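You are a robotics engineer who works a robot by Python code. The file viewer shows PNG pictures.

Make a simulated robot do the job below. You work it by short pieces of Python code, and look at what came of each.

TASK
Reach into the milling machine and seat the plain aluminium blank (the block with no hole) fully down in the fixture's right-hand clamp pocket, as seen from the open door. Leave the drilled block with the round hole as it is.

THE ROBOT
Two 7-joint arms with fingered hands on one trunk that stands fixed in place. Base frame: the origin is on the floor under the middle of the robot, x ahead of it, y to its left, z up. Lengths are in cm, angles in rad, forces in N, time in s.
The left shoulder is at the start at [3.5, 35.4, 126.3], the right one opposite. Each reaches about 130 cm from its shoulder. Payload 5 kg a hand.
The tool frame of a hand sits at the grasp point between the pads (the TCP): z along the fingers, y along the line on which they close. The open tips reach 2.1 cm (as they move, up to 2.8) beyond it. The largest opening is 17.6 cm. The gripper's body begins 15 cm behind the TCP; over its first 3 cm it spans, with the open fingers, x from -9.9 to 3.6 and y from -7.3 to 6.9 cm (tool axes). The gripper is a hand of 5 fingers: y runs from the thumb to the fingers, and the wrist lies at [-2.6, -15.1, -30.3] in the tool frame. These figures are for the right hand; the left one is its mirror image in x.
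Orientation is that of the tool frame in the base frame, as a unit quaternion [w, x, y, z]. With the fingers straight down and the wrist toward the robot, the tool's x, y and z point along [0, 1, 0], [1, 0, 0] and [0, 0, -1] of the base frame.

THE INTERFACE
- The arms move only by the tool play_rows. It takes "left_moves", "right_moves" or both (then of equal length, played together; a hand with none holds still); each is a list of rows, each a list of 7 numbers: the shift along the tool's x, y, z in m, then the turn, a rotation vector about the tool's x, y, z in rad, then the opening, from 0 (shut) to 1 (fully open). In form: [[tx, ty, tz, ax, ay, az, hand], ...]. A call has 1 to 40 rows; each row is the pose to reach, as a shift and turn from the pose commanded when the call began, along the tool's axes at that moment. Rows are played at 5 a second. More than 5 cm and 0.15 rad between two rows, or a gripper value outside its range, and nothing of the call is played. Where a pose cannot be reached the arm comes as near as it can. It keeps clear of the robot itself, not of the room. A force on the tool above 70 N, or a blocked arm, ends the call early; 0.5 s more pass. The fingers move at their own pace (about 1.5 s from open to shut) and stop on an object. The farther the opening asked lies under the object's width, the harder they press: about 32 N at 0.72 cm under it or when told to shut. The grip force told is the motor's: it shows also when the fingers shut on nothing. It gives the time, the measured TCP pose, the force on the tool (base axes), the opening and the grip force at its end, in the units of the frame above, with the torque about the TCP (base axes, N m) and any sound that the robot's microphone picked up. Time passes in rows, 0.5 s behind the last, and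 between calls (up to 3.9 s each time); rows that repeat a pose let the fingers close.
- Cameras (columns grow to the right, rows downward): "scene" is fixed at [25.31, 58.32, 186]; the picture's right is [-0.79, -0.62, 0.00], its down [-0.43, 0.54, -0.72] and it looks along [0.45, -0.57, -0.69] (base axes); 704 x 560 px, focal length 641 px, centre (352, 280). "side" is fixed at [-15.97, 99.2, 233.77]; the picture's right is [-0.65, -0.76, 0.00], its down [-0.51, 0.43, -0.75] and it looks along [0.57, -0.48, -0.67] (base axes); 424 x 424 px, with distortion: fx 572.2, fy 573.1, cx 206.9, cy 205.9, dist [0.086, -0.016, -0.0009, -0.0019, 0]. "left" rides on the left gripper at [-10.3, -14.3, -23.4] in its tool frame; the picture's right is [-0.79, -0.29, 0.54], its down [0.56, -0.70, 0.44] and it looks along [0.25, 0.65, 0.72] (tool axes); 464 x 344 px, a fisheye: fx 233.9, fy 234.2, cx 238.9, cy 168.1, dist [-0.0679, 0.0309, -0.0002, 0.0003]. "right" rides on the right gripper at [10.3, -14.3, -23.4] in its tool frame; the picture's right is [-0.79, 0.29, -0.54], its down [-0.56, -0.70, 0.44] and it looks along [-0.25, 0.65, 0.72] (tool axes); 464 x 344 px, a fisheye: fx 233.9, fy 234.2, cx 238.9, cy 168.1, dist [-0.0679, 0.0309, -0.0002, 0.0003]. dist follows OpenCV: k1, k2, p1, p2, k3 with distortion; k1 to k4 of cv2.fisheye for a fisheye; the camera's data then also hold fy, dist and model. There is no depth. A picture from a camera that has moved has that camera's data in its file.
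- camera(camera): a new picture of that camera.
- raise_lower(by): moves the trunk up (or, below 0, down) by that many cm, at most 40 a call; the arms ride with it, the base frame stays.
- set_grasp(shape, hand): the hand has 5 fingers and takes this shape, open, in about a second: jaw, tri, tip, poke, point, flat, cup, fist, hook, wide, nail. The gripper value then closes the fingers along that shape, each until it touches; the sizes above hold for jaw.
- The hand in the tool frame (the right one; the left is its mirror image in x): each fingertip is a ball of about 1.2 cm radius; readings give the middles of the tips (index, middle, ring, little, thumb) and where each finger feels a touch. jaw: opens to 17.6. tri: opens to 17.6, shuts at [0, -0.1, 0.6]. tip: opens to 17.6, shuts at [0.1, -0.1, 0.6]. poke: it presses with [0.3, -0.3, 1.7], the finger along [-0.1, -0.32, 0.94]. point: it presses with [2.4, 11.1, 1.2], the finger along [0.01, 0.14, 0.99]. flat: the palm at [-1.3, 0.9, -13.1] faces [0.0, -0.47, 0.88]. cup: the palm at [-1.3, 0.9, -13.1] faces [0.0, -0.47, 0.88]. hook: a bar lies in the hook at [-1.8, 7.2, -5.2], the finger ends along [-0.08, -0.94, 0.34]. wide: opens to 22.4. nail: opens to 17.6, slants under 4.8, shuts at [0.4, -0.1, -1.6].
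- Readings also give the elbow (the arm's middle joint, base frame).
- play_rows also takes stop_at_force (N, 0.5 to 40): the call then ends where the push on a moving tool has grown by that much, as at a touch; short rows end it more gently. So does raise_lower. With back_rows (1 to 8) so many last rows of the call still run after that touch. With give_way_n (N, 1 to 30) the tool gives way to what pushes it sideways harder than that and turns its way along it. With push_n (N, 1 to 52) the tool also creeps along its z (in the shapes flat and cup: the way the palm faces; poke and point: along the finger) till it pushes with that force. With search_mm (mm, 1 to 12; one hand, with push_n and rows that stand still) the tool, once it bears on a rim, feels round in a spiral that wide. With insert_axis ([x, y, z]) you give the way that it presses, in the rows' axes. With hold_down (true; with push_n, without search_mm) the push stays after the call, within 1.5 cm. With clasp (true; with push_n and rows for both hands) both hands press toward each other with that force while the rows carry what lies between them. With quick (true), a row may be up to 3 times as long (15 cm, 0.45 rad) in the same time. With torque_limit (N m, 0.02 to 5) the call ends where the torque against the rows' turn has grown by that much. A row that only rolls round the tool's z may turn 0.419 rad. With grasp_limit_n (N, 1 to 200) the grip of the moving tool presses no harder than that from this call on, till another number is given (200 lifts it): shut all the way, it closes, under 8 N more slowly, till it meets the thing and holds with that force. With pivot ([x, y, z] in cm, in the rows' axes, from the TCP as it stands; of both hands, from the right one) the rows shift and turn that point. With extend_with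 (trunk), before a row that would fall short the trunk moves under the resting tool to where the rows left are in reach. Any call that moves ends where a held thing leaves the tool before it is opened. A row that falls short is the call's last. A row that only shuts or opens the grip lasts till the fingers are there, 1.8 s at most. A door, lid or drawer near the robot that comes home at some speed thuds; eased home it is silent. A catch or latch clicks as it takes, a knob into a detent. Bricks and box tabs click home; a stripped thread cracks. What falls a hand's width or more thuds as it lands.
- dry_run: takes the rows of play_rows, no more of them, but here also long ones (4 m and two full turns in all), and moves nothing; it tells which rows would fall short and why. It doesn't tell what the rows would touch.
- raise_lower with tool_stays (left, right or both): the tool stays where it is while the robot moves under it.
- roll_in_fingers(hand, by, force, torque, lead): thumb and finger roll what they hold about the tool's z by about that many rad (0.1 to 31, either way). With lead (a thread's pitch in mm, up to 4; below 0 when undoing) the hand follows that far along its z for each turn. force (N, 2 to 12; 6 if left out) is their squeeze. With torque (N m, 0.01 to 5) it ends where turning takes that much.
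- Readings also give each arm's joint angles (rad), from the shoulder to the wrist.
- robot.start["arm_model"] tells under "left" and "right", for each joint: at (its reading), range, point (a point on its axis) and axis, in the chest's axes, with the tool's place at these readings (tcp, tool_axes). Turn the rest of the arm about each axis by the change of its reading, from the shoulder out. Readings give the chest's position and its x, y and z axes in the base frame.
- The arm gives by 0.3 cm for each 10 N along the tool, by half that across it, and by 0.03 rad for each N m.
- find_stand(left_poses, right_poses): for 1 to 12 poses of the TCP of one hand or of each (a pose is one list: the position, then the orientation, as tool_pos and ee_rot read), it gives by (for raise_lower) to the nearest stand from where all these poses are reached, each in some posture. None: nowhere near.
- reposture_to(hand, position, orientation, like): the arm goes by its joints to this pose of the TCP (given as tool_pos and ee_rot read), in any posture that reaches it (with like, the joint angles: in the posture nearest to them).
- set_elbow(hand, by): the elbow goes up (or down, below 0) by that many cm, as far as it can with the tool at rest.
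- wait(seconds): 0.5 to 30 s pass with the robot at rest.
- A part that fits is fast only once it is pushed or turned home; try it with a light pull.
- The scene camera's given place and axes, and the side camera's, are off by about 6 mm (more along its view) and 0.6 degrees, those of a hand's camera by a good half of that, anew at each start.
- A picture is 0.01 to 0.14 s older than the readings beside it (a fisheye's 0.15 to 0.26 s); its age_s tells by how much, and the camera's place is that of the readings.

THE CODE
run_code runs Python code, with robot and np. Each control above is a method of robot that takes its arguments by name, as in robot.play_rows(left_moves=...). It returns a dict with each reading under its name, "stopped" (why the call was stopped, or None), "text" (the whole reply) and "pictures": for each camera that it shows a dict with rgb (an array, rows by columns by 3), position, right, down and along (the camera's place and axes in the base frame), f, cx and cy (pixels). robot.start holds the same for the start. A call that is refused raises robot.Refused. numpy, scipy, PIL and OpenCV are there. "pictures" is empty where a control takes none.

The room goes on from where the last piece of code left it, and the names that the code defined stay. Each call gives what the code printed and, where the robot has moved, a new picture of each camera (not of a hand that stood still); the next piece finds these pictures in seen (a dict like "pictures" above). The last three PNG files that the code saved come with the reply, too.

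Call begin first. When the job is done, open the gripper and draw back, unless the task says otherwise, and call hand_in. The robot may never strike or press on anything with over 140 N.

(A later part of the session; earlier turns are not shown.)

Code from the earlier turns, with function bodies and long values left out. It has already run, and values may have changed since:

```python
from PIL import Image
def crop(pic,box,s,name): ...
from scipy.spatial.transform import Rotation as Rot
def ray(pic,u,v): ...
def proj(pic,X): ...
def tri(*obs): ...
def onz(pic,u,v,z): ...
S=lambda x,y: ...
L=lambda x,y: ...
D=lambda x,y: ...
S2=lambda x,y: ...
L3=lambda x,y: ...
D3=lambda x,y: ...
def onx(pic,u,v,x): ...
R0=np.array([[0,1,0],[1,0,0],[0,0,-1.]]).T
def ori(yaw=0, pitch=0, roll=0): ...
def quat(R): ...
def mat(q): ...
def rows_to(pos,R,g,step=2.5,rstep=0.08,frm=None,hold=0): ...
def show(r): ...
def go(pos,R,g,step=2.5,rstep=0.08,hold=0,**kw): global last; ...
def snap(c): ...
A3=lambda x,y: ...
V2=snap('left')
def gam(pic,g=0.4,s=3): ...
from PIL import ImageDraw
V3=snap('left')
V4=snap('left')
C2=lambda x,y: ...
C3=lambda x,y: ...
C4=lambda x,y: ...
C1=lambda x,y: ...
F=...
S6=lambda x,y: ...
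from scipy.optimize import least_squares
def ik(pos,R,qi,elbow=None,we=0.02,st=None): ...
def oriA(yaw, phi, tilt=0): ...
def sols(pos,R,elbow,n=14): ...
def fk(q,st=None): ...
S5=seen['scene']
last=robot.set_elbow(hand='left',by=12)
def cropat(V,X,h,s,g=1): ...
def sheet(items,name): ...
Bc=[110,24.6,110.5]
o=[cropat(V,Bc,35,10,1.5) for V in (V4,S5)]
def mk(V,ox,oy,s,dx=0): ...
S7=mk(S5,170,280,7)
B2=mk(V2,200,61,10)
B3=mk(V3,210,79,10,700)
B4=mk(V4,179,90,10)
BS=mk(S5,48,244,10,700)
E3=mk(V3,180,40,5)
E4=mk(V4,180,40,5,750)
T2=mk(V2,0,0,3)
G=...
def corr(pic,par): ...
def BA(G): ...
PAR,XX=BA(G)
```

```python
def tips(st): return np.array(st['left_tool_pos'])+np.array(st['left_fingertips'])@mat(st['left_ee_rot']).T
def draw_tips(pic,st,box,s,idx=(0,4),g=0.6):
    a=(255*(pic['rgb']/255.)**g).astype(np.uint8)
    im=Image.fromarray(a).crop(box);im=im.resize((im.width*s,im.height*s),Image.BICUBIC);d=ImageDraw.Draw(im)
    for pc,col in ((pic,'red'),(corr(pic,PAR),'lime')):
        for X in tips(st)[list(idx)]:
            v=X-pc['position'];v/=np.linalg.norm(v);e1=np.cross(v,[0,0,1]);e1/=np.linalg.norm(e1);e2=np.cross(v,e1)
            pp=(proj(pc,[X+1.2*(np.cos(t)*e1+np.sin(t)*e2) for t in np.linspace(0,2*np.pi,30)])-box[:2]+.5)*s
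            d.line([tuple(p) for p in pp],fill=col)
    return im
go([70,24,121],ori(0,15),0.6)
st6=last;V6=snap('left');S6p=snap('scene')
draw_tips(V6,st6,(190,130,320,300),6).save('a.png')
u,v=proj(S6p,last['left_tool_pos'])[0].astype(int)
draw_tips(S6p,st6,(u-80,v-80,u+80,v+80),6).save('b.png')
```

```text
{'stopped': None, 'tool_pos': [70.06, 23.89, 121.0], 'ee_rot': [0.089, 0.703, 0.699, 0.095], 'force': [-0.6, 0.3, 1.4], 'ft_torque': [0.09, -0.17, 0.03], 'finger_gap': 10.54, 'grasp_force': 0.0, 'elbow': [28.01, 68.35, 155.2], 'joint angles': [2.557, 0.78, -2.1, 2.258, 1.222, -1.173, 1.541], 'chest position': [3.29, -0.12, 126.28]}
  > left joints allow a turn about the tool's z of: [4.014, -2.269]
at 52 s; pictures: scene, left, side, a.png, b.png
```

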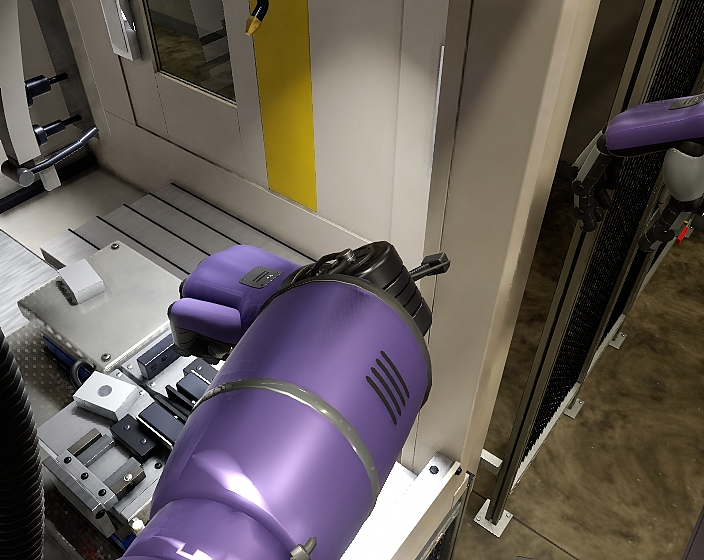

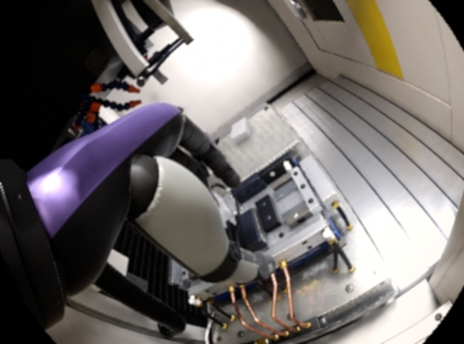

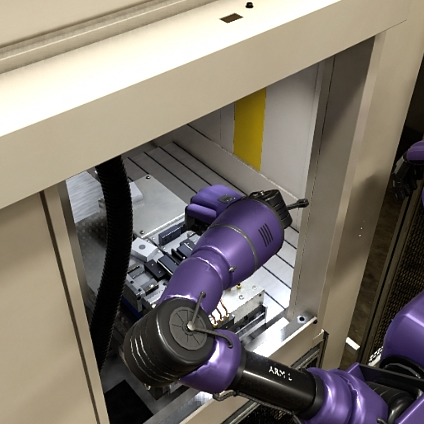

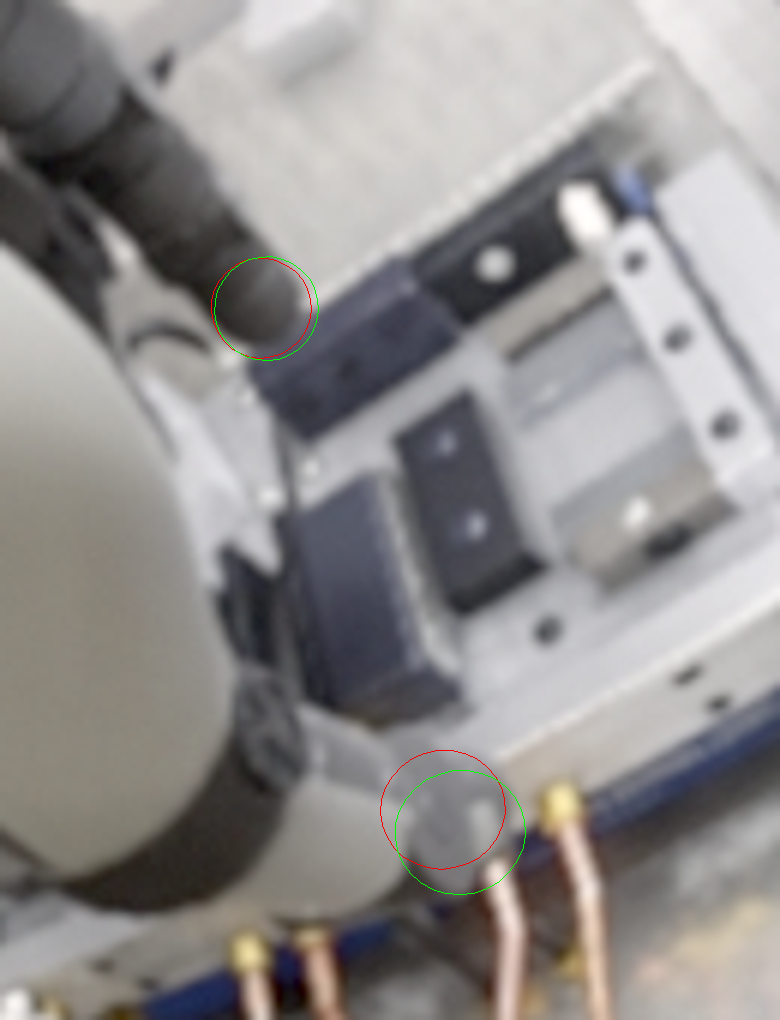

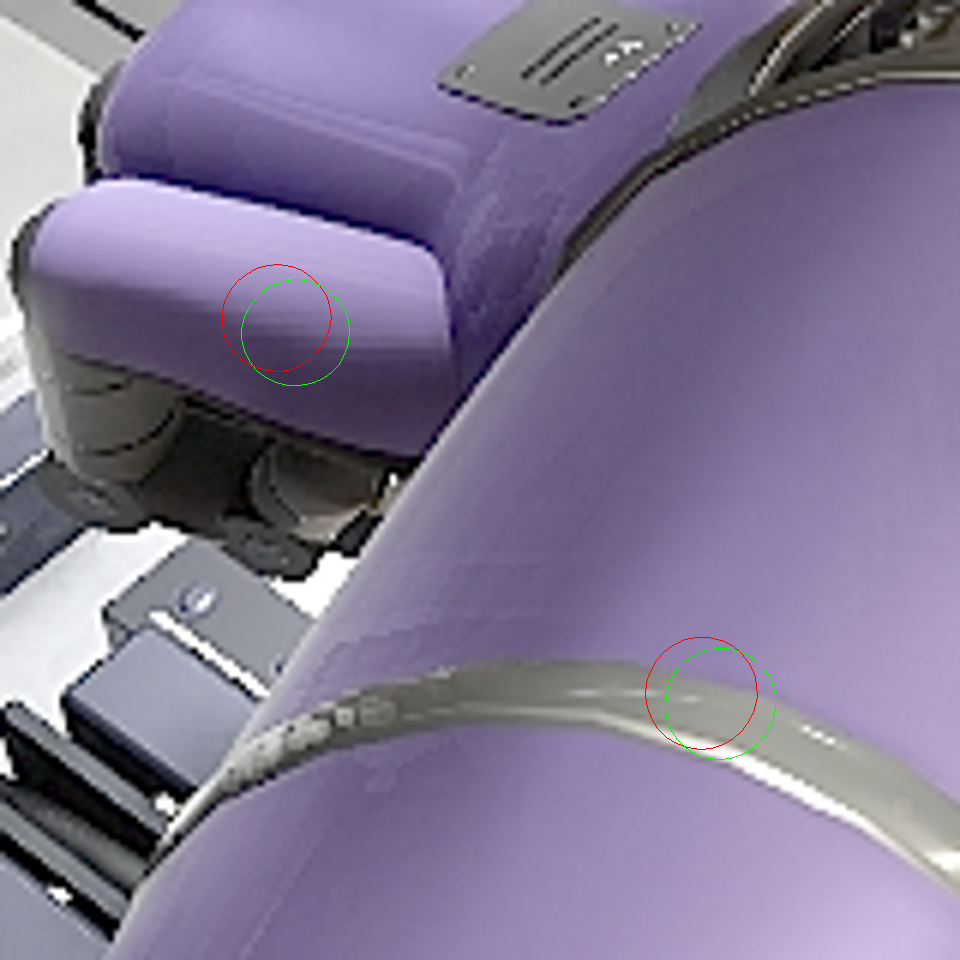

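```python
last=robot.set_grasp(shape='hook',hand='left'); last=robot.wait(seconds=1); print(last['left_fingertips'],last['left_finger_gap'])
HT=np.array(last['left_fingertips'])
def oriH(yaw,pitch,roll): return Rot.from_euler('z',yaw,degrees=True).as_matrix()@Rot.from_euler('x',roll,degrees=True).as_matrix()@Rot.from_euler('y',-pitch,degrees=True).as_matrix()@R0
for yaw,pitch,roll in [(0,20,0),(8,20,12),(8,25,10)]:
    R=oriH(yaw,pitch,roll);m=(HT[0]+HT[1])/2
    print(yaw,pitch,roll,((HT-m)@R.T).round(1).tolist(),'wrist',(R@(np.array([2.6,-16.85,-31.1])-m)).round(1),'cam',(R@(np.array([-10.3,-14.3,-23.4])-m)).round(1))
RH=oriH(8,20,12);HM=(HT[0]+HT[1])/2
def goH(tip,R,**kw):
    r=go(np.array(tip)-R@HM,R,1,**kw);print('tips',tips(r).round(2).tolist());return r
goH([88,25,122],RH)
V7=snap('left')
```

```text
[[-1.38, 5.76, -2.89], [1.81, 6.45, -1.85], [5.0, 5.41, -2.7], [8.2, 3.73, -5.25], [-8.73, 8.49, -7.3]] 4.0
0 20 0 [[-0.5, -1.6, 0.4], [0.5, 1.6, -0.4], [-0.8, 4.8, 0.1], [-3.2, 8.0, 1.9], [0.6, -8.9, 5.4]] wrist [-31.4   2.4  19.1] cam [-26.4 -10.5  12.8]
8 20 12 [[-0.3, -1.7, 0.0], [0.3, 1.7, -0.0], [-1.4, 4.5, 1.1], [-4.2, 6.9, 3.5], [1.9, -9.7, 3.5]] wrist [-30.9  -6.   19.2] cam [-24.3 -16.5  10.3]
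8 25 10 [[-0.3, -1.7, 0.0], [0.3, 1.7, -0.0], [-1.4, 4.6, 0.8], [-4.4, 7.0, 3.0], [1.4, -9.7, 3.8]] wrist [-32.6  -5.1  16.5] cam [-25.4 -15.9   8.5]
{'stopped': None, 'tool_pos': [82.97, 25.0, 117.8], 'ee_rot': [0.033, 0.657, 0.728, 0.195], 'force': [-0.7, 0.6, 0.2], 'ft_torque': [0.01, -0.13, -0.03], 'finger_gap': 4.0, 'grasp_force': 0.0, 'elbow': [36.36, 58.25, 156.29], 'joint angles': [2.417, 0.532, -2.178, 2.002, 1.068, -1.264, 1.569], 'chest position': [3.37, 0.02, 126.42]}
  > left joints allow a turn about the tool's z of: [3.84, -1.92]
tips [[87.71, 23.32, 122.06], [88.25, 26.7, 121.99], [86.57, 29.53, 123.1], [83.78, 31.91, 125.57], [89.91, 15.41, 125.55]]
at 56 s; pictures: scene, left, side
```

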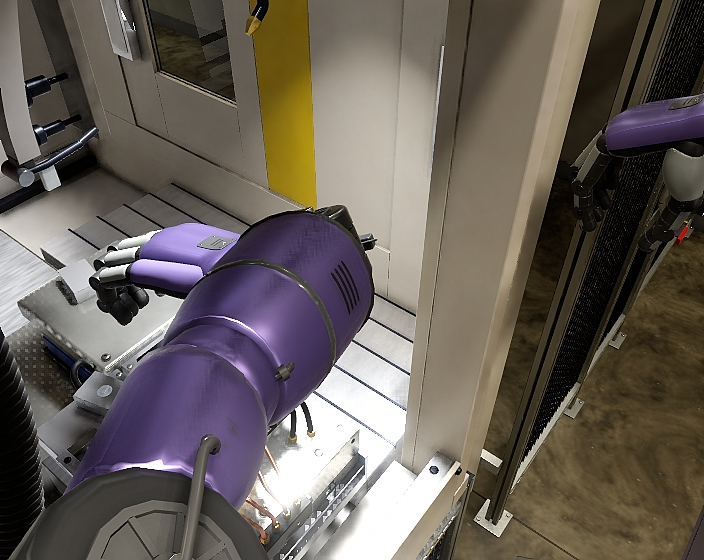

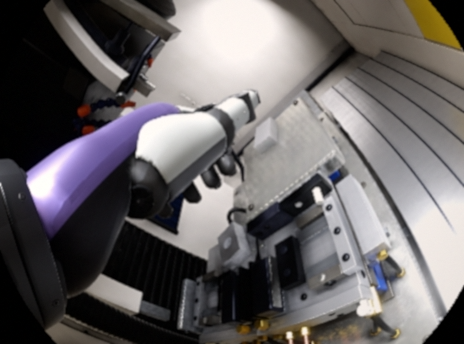

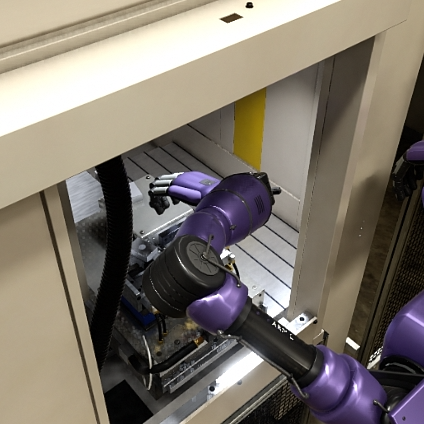

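```python
goH([100,22,114],RH)
V8=snap('left')
goH([100,22,107.5],RH,step=0.3,stop_at_force=3)
print([l for l in last['text'].split('\n') if 'touch' in l or 'feel' in l])
st9=last;V9=snap('left');S9=snap('scene')
goH([100,22,115],RH)
draw_tips(V9,st9,(150,60,330,240),5,idx=(0,1,2,3,4)).save('a.png')
u,v=proj(S9,tips(st9)[1])[0].astype(int)
draw_tips(S9,st9,(u-80,v-80,u+80,v+80),6,idx=(0,1,2,3,4)).save('b.png')
```

```text
{'stopped': None, 'tool_pos': [95.04, 22.05, 109.79], 'ee_rot': [0.033, 0.657, 0.728, 0.195], 'force': [-0.7, -0.8, 1.0], 'ft_torque': [0.02, -0.11, -0.04], 'finger_gap': 4.0, 'grasp_force': 0.1, 'elbow': [44.98, 52.62, 149.21], 'joint angles': [2.176, 0.412, -2.152, 1.698, 0.955, -1.178, 1.52], 'chest position': [3.39, 0.01, 126.37]}
  > left joints allow a turn about the tool's z of: [2.443, -2.094]
tips [[99.78, 20.37, 114.05], [100.32, 23.75, 113.98], [98.64, 26.58, 115.09], [95.85, 28.96, 117.56], [101.98, 12.46, 117.54]]
{'stopped': "stopped in row 15 (left hand): the force on the tool changed by as much as was asked; the commanded pose now lies on the row's line, as far along as the tool got", 'tool_pos': [95.07, 21.89, 106.28], 'ee_rot': [0.041, 0.655, 0.727, 0.201], 'force': [0.1, 0.1, 1.2], 'ft_torque': [0.05, -0.09, 0.03], 'finger_gap': 4.0, 'grasp_force': 0.1, 'elbow': [45.61, 52.49, 146.94], 'joint angles': [2.136, 0.41, -2.169, 1.721, 0.876, -1.182, 1.59], 'chest position': [3.36, -0.03, 126.33]}
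  > left_touch: [-, [0.98, 5.71, -0.6], -, -, -]
  > left joints allow a turn about the tool's z of: [0.873, -2.094]
  > stopped in row 15 (left hand): the force on the tool changed by as much as was asked; the commanded pose now lies on the row's line, as far along as the tool got
tips [[99.72, 20.21, 110.64], [100.33, 23.61, 110.61], [98.62, 26.36, 111.78], [95.73, 28.81, 114.05], [101.84, 12.3, 114.18]]
['left_touch: [-, [0.98, 5.71, -0.6], -, -, -]']
{'stopped': None, 'tool_pos': [95.02, 22.15, 110.73], 'ee_rot': [0.034, 0.656, 0.728, 0.196], 'force': [-0.8, -0.2, 0.9], 'ft_torque': [-0.06, 0.02, -0.02], 'finger_gap': 4.0, 'grasp_force': 0.1, 'elbow': [44.34, 52.96, 149.22], 'joint angles': [2.187, 0.419, -2.142, 1.7, 0.96, -1.183, 1.506], 'chest position': [3.46, -0.04, 126.19]}
  > left joints allow a turn about the tool's z of: [2.443, -2.094]
tips [[99.75, 20.48, 115.01], [100.35, 23.87, 114.98], [98.66, 26.62, 116.17], [95.8, 29.06, 118.5], [101.95, 12.56, 118.5]]
at 62 s; pictures: scene, left, side, a.png, b.png
```

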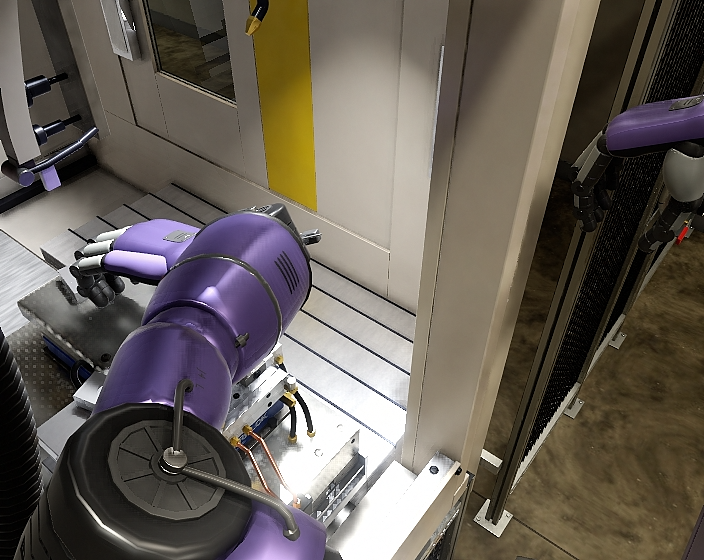

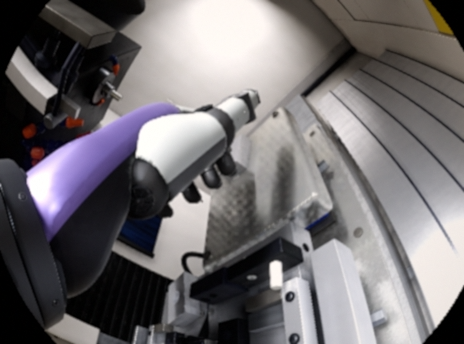

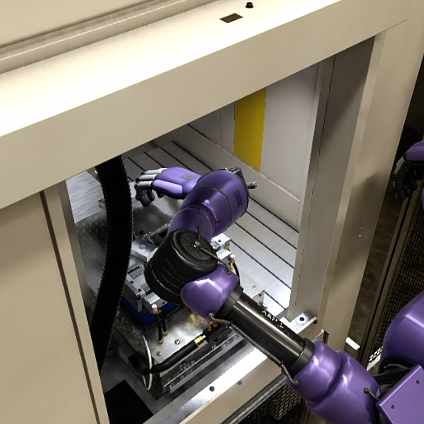

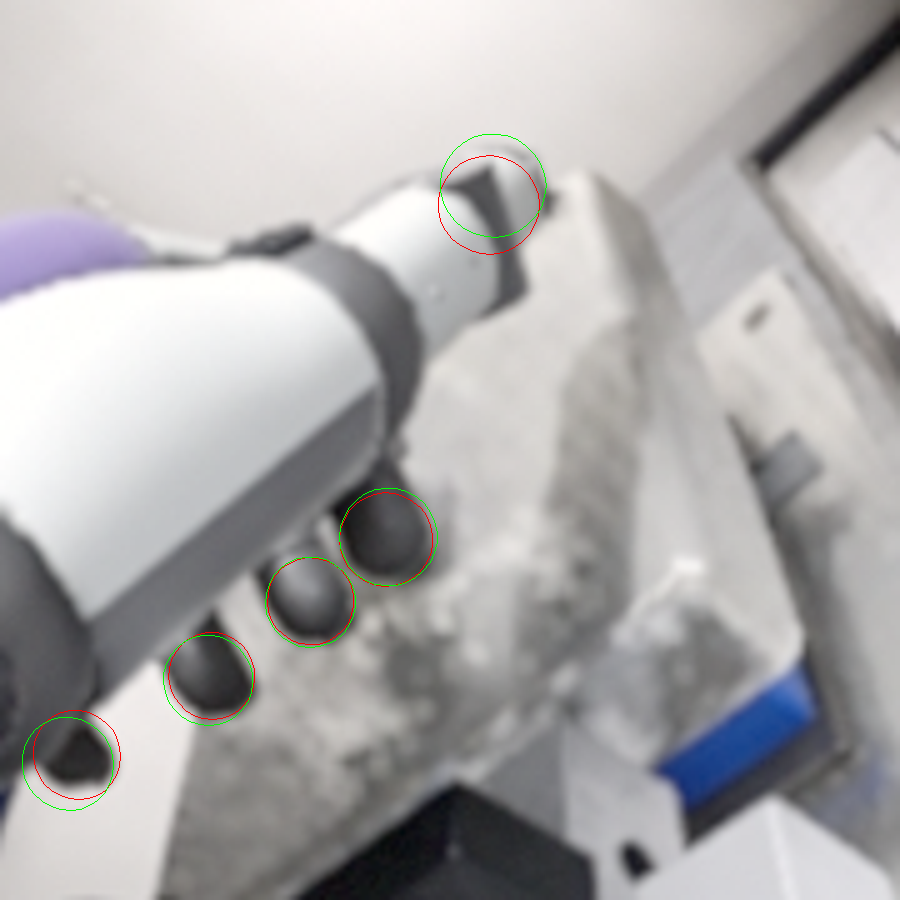

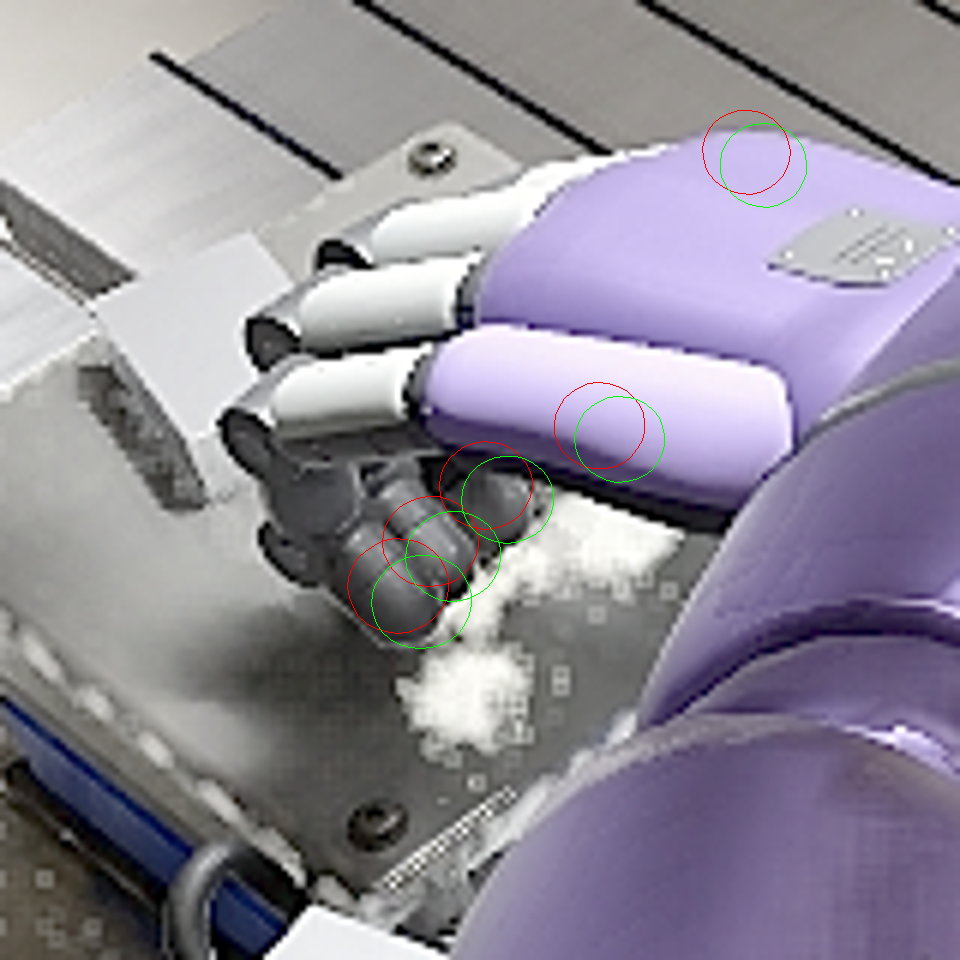

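```python
V10=seen['left']
sheet([gam(V,0.6,4).crop((0,0,800,760)) for V in (V7,V10)],'a.png')
sheet([gam(V,0.6,4).crop((0,0,800,760)) for V in (V9,V6)],'b.png')
print(np.array(st9['left_tool_pos'])+mat(st9['left_ee_rot'])@[0.98,5.71,-0.6])
```

```text
[100.08653258  23.0438452  109.00535175]
at 62 s; pictures: a.png, b.png
```

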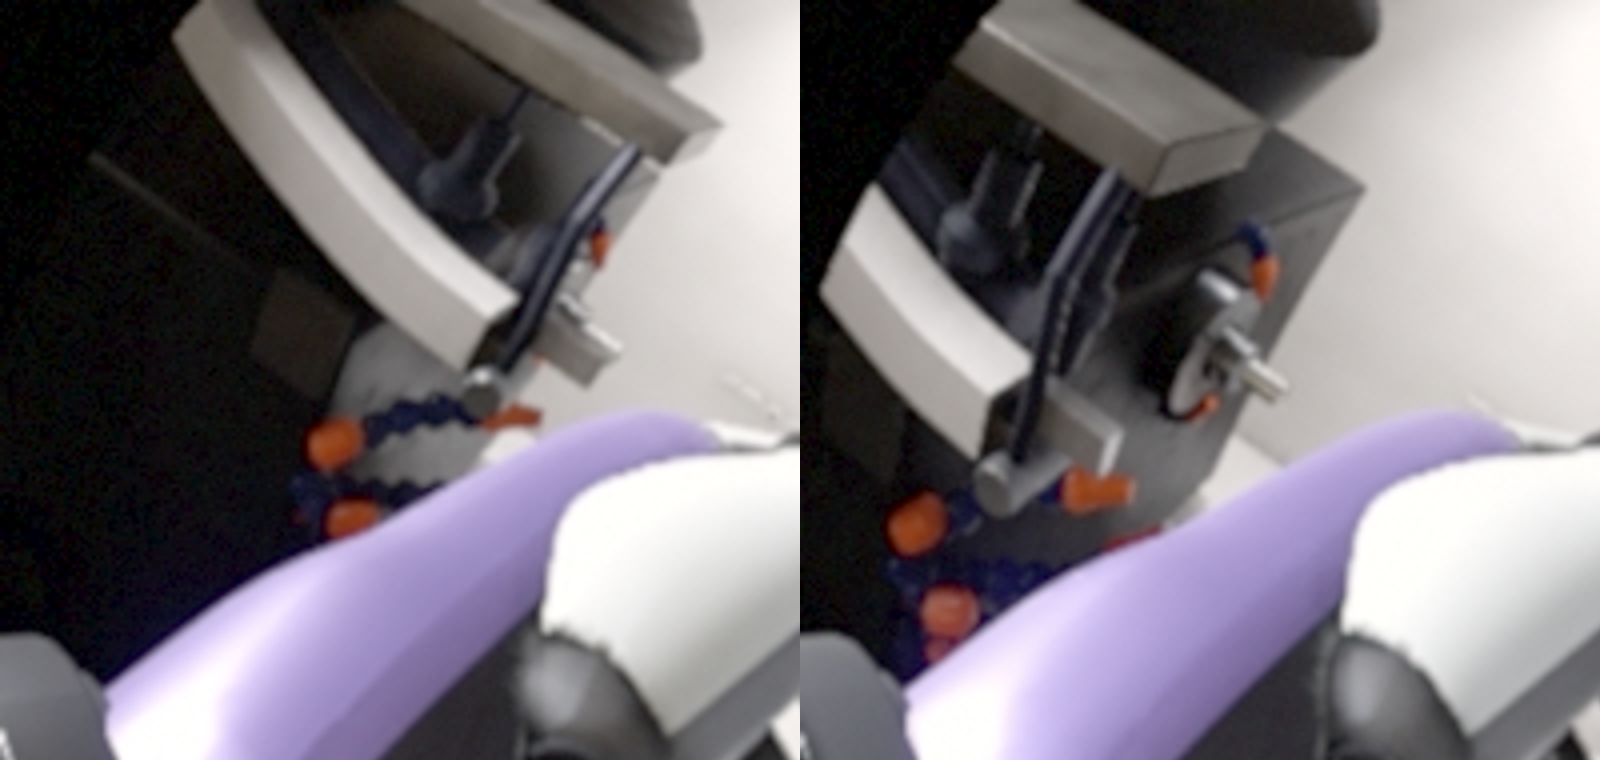

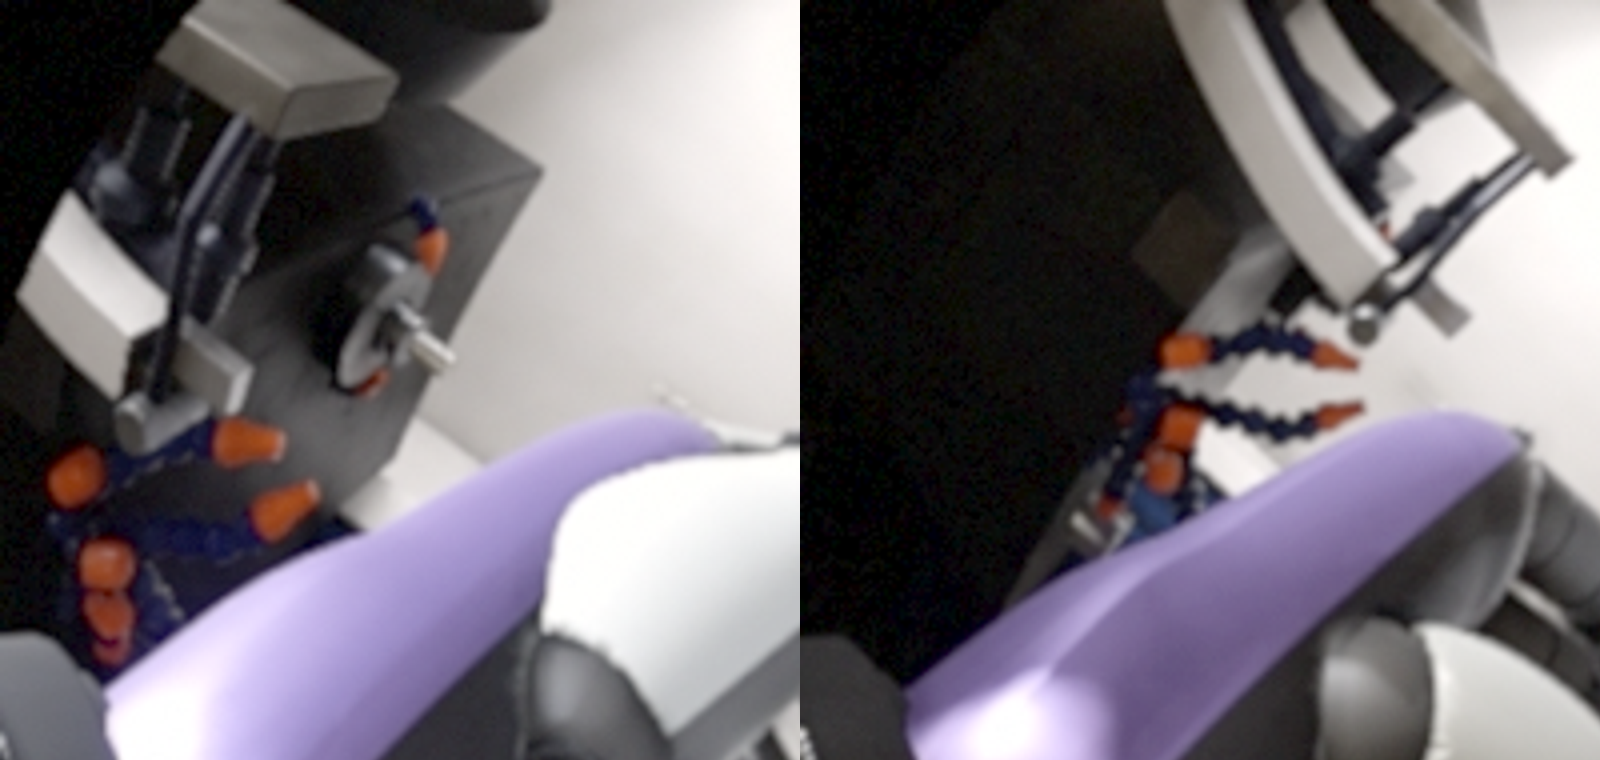

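```python
Q7=mk(V7,0,0,4);Q10=mk(V10,0,0,4,800);Q9=mk(V9,0,0,4);Q6=mk(V6,0,0,4,800)
OB={'guard near-right':[Q7(685,130),Q10(1170,146),Q9(293,90),Q6(1565,152)],
'guard far-right':[Q7(722,124),Q10(1265,122),Q9(399,77)],
'guard near-left':[Q7(668,163),Q10(1152,195),Q9(277,139),Q6(1550,180)],
'tab':[Q7(588,388),Q10(1103,475),Q9(234,415),Q6(1450,335)],
'tab2':[Q7(608,358),Q10(1112,432),Q9(240,372),Q6(1467,315)],
'pivot':[Q7(480,392),Q10(992,489),Q9(131,425),Q6(1362,328)],
'cutter':[Q10(1280,390),Q9(448,365)],
'nozzle':[Q7(540,415),Q10(1132,490),Q9(282,443),Q6(1360,363)]}
OBP={}
for k,o in OB.items(): OBP[k]=tri(*o)[0];print(k,*tri(*o))
tgt=np.array([118.3,23.6,114.7])
q,e=ik(tgt-RH@HM,RH,np.array(last['left_joint angles']));p,_=fk(q);print(q.round(2),e,p.round(1))
def segd(a,b,x):
    t=np.clip((x-a)@(b-a)/((b-a)@(b-a)),0,1);return np.linalg.norm(a+t*(b-a)-x)
fl=p[5]+12*(p[6]-p[5])/5.5
for k,x in OBP.items(): print(k,round(segd(p[4],p[5],x),1),round(segd(p[5],fl,x),1))
print('hose',min(segd(p[3],p[5],np.array([71.5,52.5,z])) for z in range(130,160,3)))
print(robot.dry_run(left_moves=rows_to(tgt-RH@HM,RH,1))['text'])
```

```text
guard near-right [102.77  17.24 140.53] [0.08, 0.31, 0.2, 0.45]
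guard far-right [109.58  17.38 140.42] [0.03, 0.03, 0.04]
guard near-left [102.18  18.77 139.96] [0.17, 0.26, 0.24, 0.32]
tab [101.21  28.77 137.01] [0.19, 0.19, 0.31, 0.51]
tab2 [101.33  27.08 137.22] [0.14, 0.07, 0.14, 0.32]
pivot [ 99.63  31.32 141.19] [0.17, 0.21, 0.11, 0.22]
cutter [139.78  45.78 141.06] [0.09, 0.09]
nozzle [111.42  37.62 139.67] [0.36, 0.36, 0.31, 0.48]
[ 1.99  0.24 -2.11  1.09  1.07 -0.95  1.17] 0.00017935344514016986 [[  3.7  26.8 126.1]
 [  3.7  35.4 126.1]
 [ 17.3  38.9 131.2]
 [ 50.5  44.3 141.5]
 [ 63.9  37.2 140.3]
 [ 87.5  17.6 133.9]
 [ 92.   18.9 131. ]
 [113.3  23.6 110.4]]
guard near-right 16.7 14.1
guard far-right 23.0 18.1
guard near-left 15.9 13.2
tab 18.0 13.3
tab2 17.1 12.5
pivot 19.7 17.4
cutter 59.8 51.4
nozzle 31.7 25.4
hose 18.98022222825968
every row is in reach
left fingertips at the last pose, as now bent (base frame): [[118.1, 21.8, 114.8], [118.6, 25.2, 114.7], [117.0, 28.0, 116.0], [114.0, 30.4, 118.3], [120.2, 13.9, 118.3]]
at 62 s; pictures: scene, side
```

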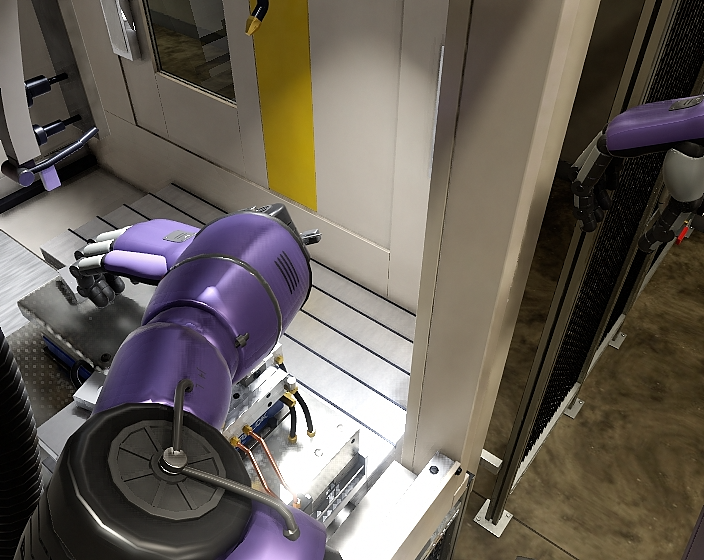

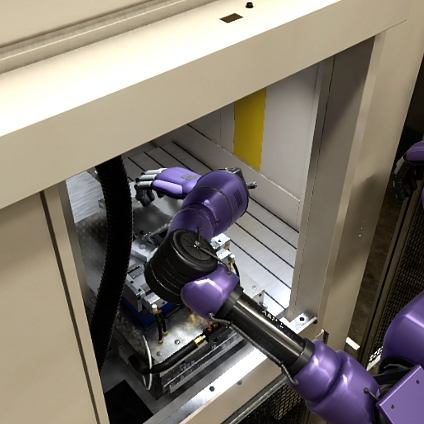

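```python
goH([118.3,23.6,114.7],RH,step=1.0,stop_at_force=8)
st11=last;V11=snap('left');S11=snap('scene')
draw_tips(V11,st11,(150,80,330,260),5,idx=(0,1,2)).save('a.png')
crop(S11,(0,200,160,360),6,'b.png')
```

```text
{'stopped': None, 'tool_pos': [113.37, 23.5, 110.39], 'ee_rot': [0.034, 0.656, 0.728, 0.196], 'force': [-0.5, -0.2, 0.6], 'ft_torque': [0.07, -0.13, -0.01], 'finger_gap': 4.0, 'grasp_force': 0.0, 'elbow': [50.26, 44.02, 141.82], 'joint angles': [1.983, 0.244, -2.086, 1.073, 1.058, -0.96, 1.155], 'chest position': [3.39, -0.07, 126.5]}
  > left joints allow a turn about the tool's z of: [1.047, -0.873]
tips [[118.1, 21.83, 114.67], [118.7, 25.22, 114.64], [117.01, 27.97, 115.83], [114.15, 30.41, 118.16], [120.3, 13.91, 118.16]]
at 70 s; pictures: scene, left, side, a.png, b.png
```

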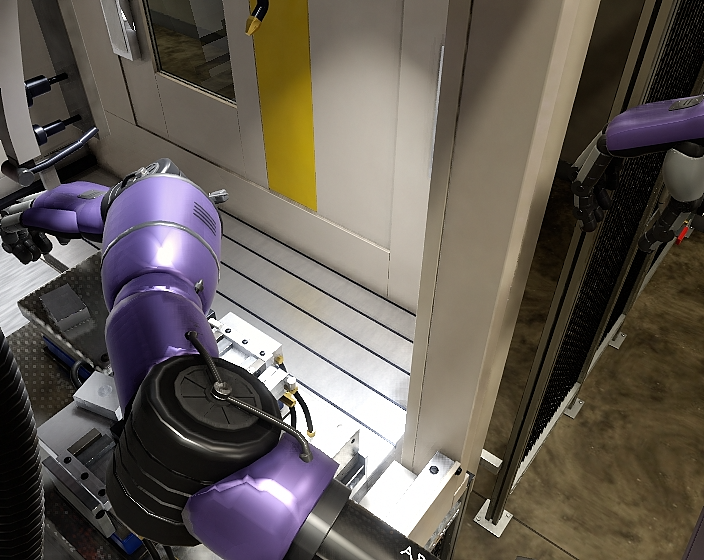

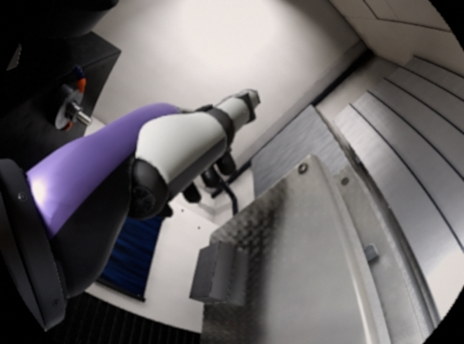

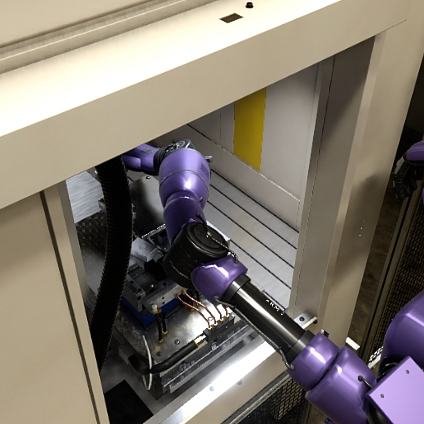

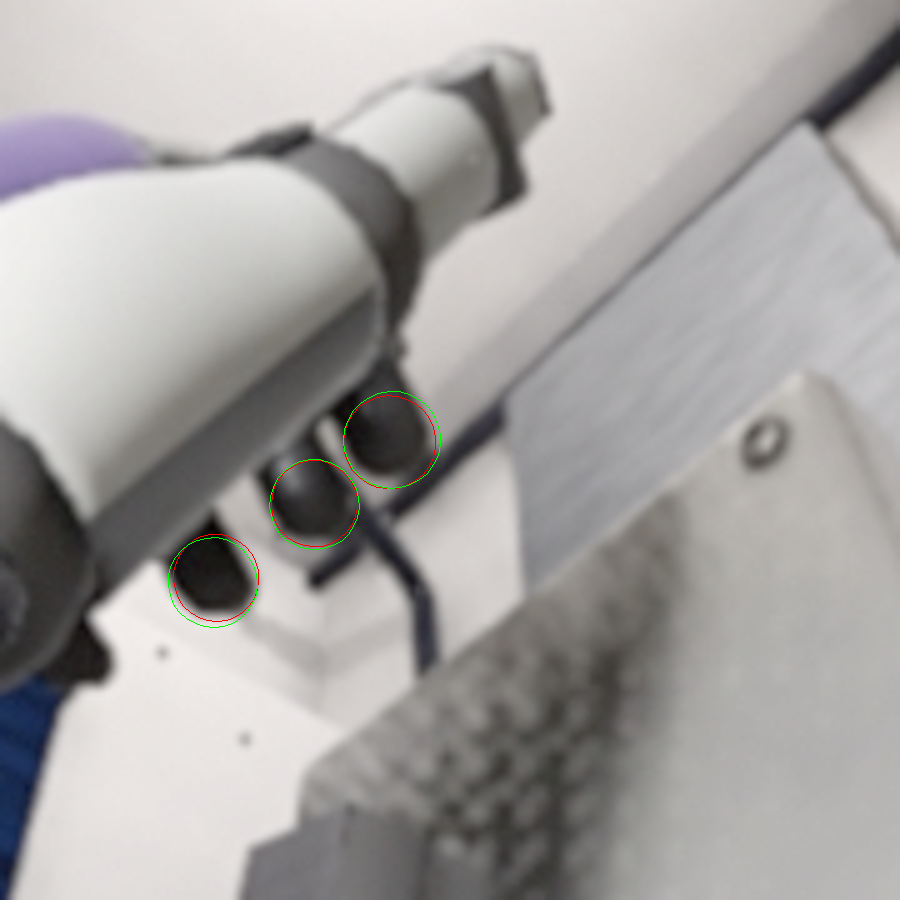

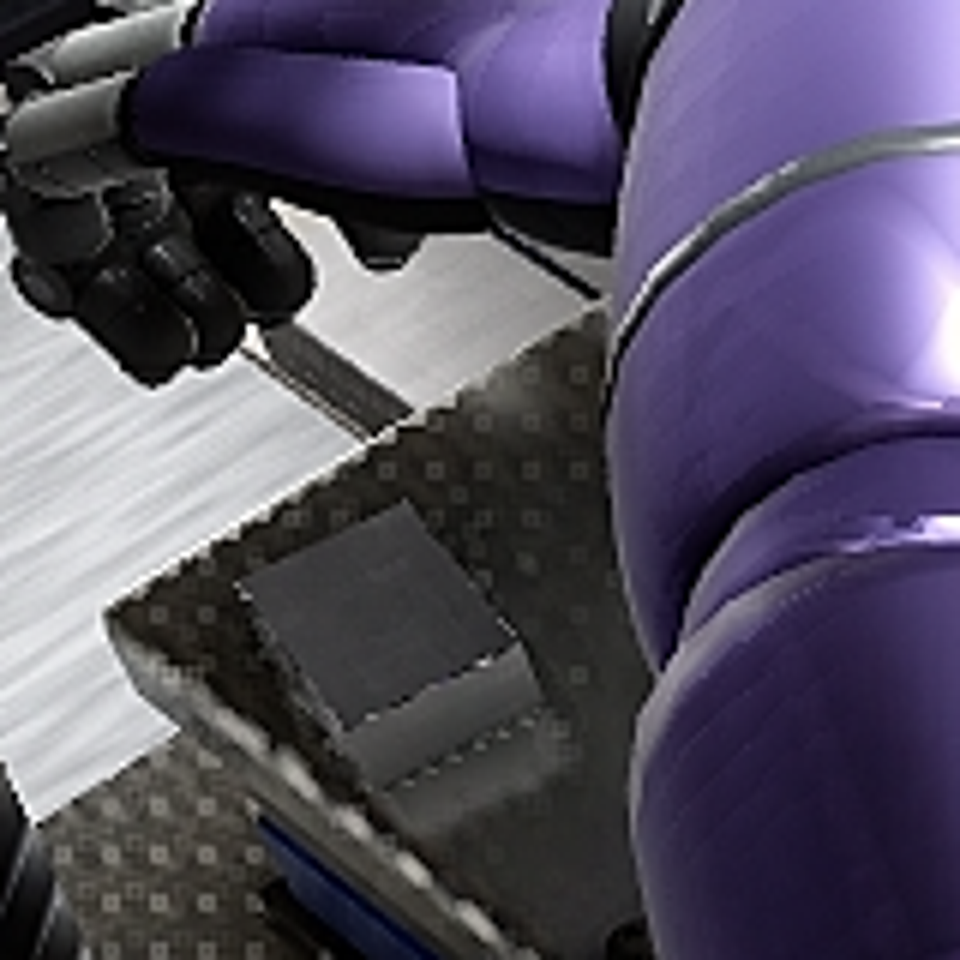

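```python
print(st11['text'])
last=robot.wait(seconds=2)
V12=snap('left');S12=snap('scene')
a=cropat(S12,[110,30,111],45,8,0.55);b=cropat(V12,[110,30,111],45,8,0.55);print(a[1],b[1]);sheet([a[0],b[0]],'a.png')
sheet([Image.fromarray((255*(s['rgb']/255.)**.6).astype(np.uint8)).crop((0,230,130,380)).resize((520,600),Image.BICUBIC) for s in (S9,S11,S12)],'b.png')
M=mk(corr(S11,PAR),0,200,6)
print([onz(*M(*p),111.45) for p in [(236,582),(405,500),(515,635),(345,733)]])
M=mk(corr(S11,PAR),0,220,3)
print([onz(*M(*p),109) for p in [(52,248),(352,60),(618,228),(315,445)]])
```

```text
time_s: 69.5
left_tool_pos: [113.37, 23.5, 110.39]
left_ee_rot: [0.034, 0.656, 0.728, 0.196]
left_force: [-0.5, -0.2, 0.6]
left_ft_torque: [0.07, -0.13, -0.01]
left_finger_gap: 4.0
left_grasp_force: 0.0
left_shape: hook
left_fingertips: [[-1.38, 5.76, -2.89], [1.82, 6.53, -1.86], [4.96, 5.5, -2.82], [8.2, 3.73, -5.25], [-8.62, 8.49, -7.34]]
left_joint angles: [1.983, 0.244, -2.086, 1.073, 1.058, -0.96, 1.155]
left_elbow: [50.26, 44.02, 141.82]
right_tool_pos: [39.42, -26.27, 125.69]
right_ee_rot: [0.001, 0.707, 0.707, -0.002]
right_force: [0.1, -0.4, 0.0]
right_ft_torque: [0.02, -0.03, -0.01]
right_finger_gap: 6.22
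right_grasp_force: 0.1
right_shape: jaw
right_fingertips: [[1.0, 4.31, 0.74], [-1.97, 4.32, 0.67], [-4.81, 4.43, 0.03], [-7.45, 4.69, -2.15], [-0.02, -4.49, 0.5]]
right_joint angles: [2.405, 0.96, -1.316, 2.536, -1.241, 1.716, -1.534]
right_elbow: [25.3, -74.2, 149.28]
left joints allow a turn about the tool's z of: [1.047, -0.873]
trunk travel left (down, up): [-42.1, 38.0]
chest position: [3.39, -0.07, 126.5]
chest axes: [[0.9973, 0.0, -0.0731], [0.0, 1.0, 0.0001], [0.0731, -0.0001, 0.9973]]
(9, 250) (162, 212)
[array([112.29,  32.02, 111.45]), array([111.39,  27.26, 111.45]), array([104.45,  28.52, 111.45]), array([104.97,  33.45, 111.45])]
[array([116.88,  34.23, 109.  ]), array([116.87,  13.66, 109.  ]), array([ 92.71,  13.59, 109.  ]), array([ 93.39,  33.75, 109.  ])]
at 72 s; pictures: scene, side, a.png, b.png
```

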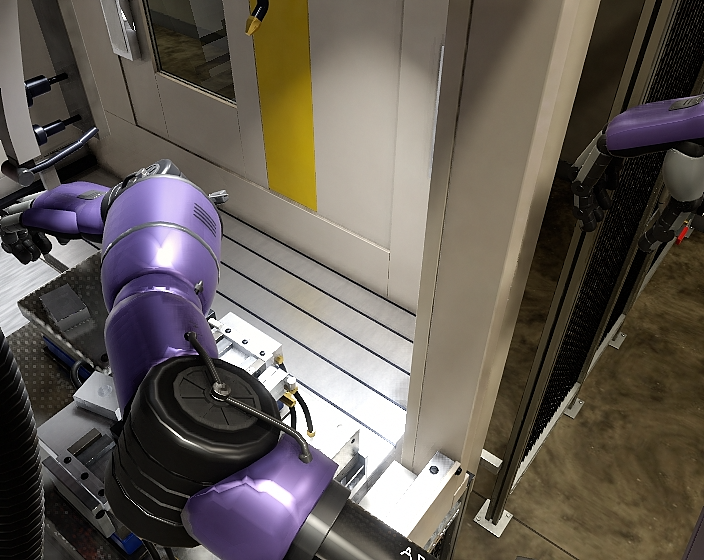

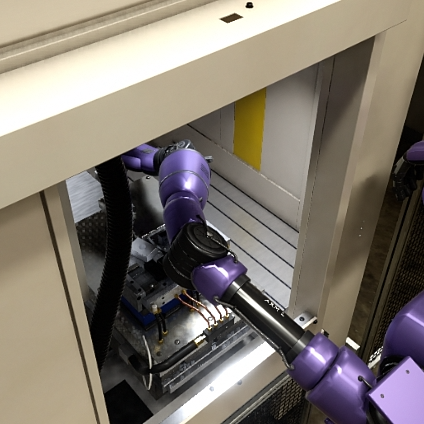

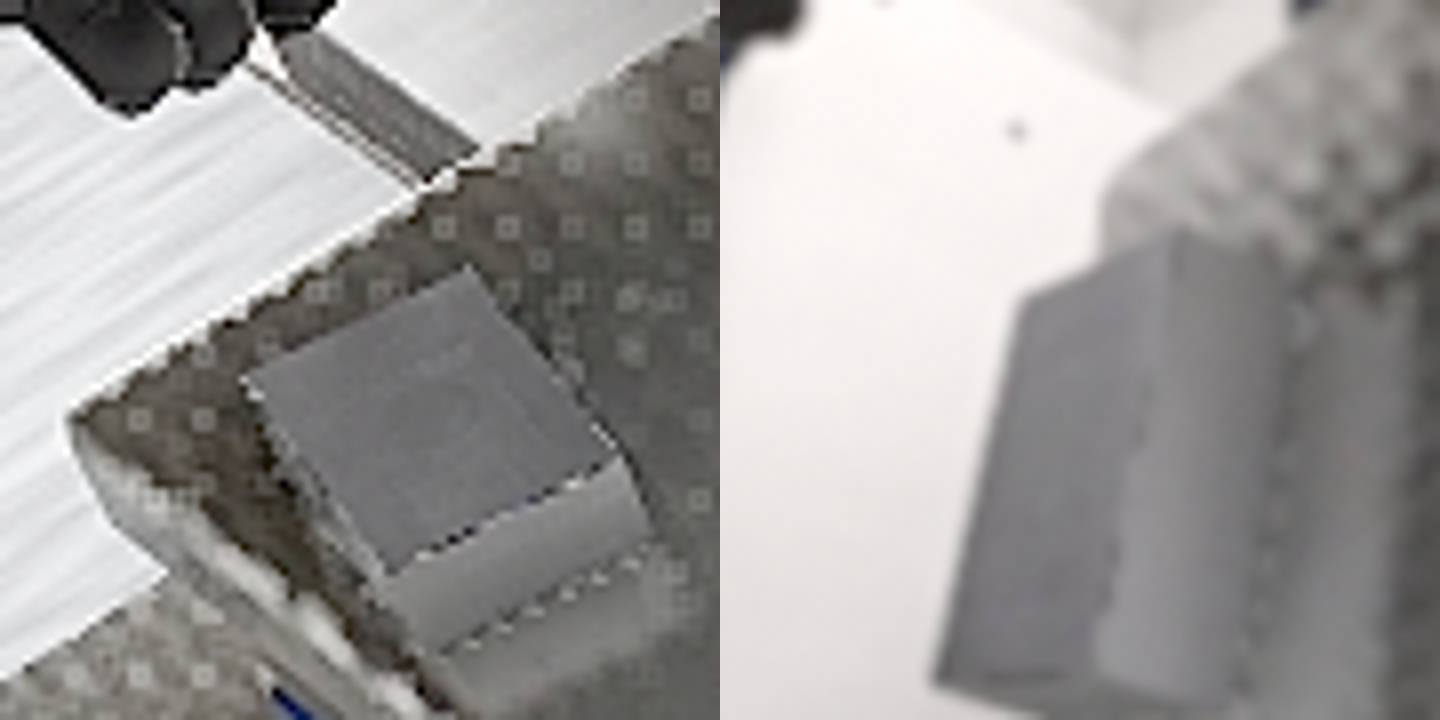

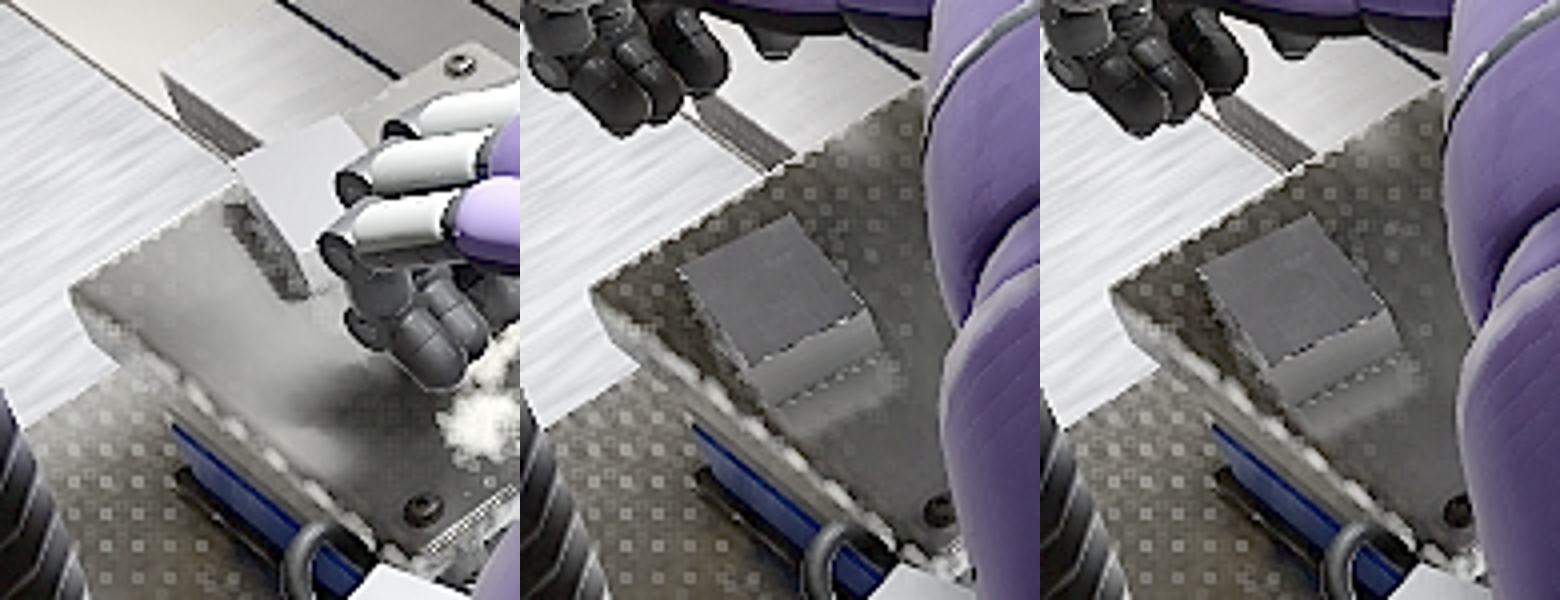

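```python
def mark(V,box,s,names,g=0.7):
    a=(255*(V['rgb']/255.)**g).astype(np.uint8)
    im=Image.fromarray(a).crop(box);im=im.resize((im.width*s,im.height*s),Image.BICUBIC);d=ImageDraw.Draw(im)
    for n in names:
        p=(proj(corr(V,PAR),XX[n])[0]-box[:2]+.5)*s;d.ellipse([p[0]-2,p[1]-2,p[0]+2,p[1]+2],fill='red')
    return im
mark(V7,(210,95,380,305),6,XX).save('a.png')
mark(V10,(170,90,370,340),5,XX).save('b.png')
```

```text
at 72 s; pictures: a.png, b.png
```

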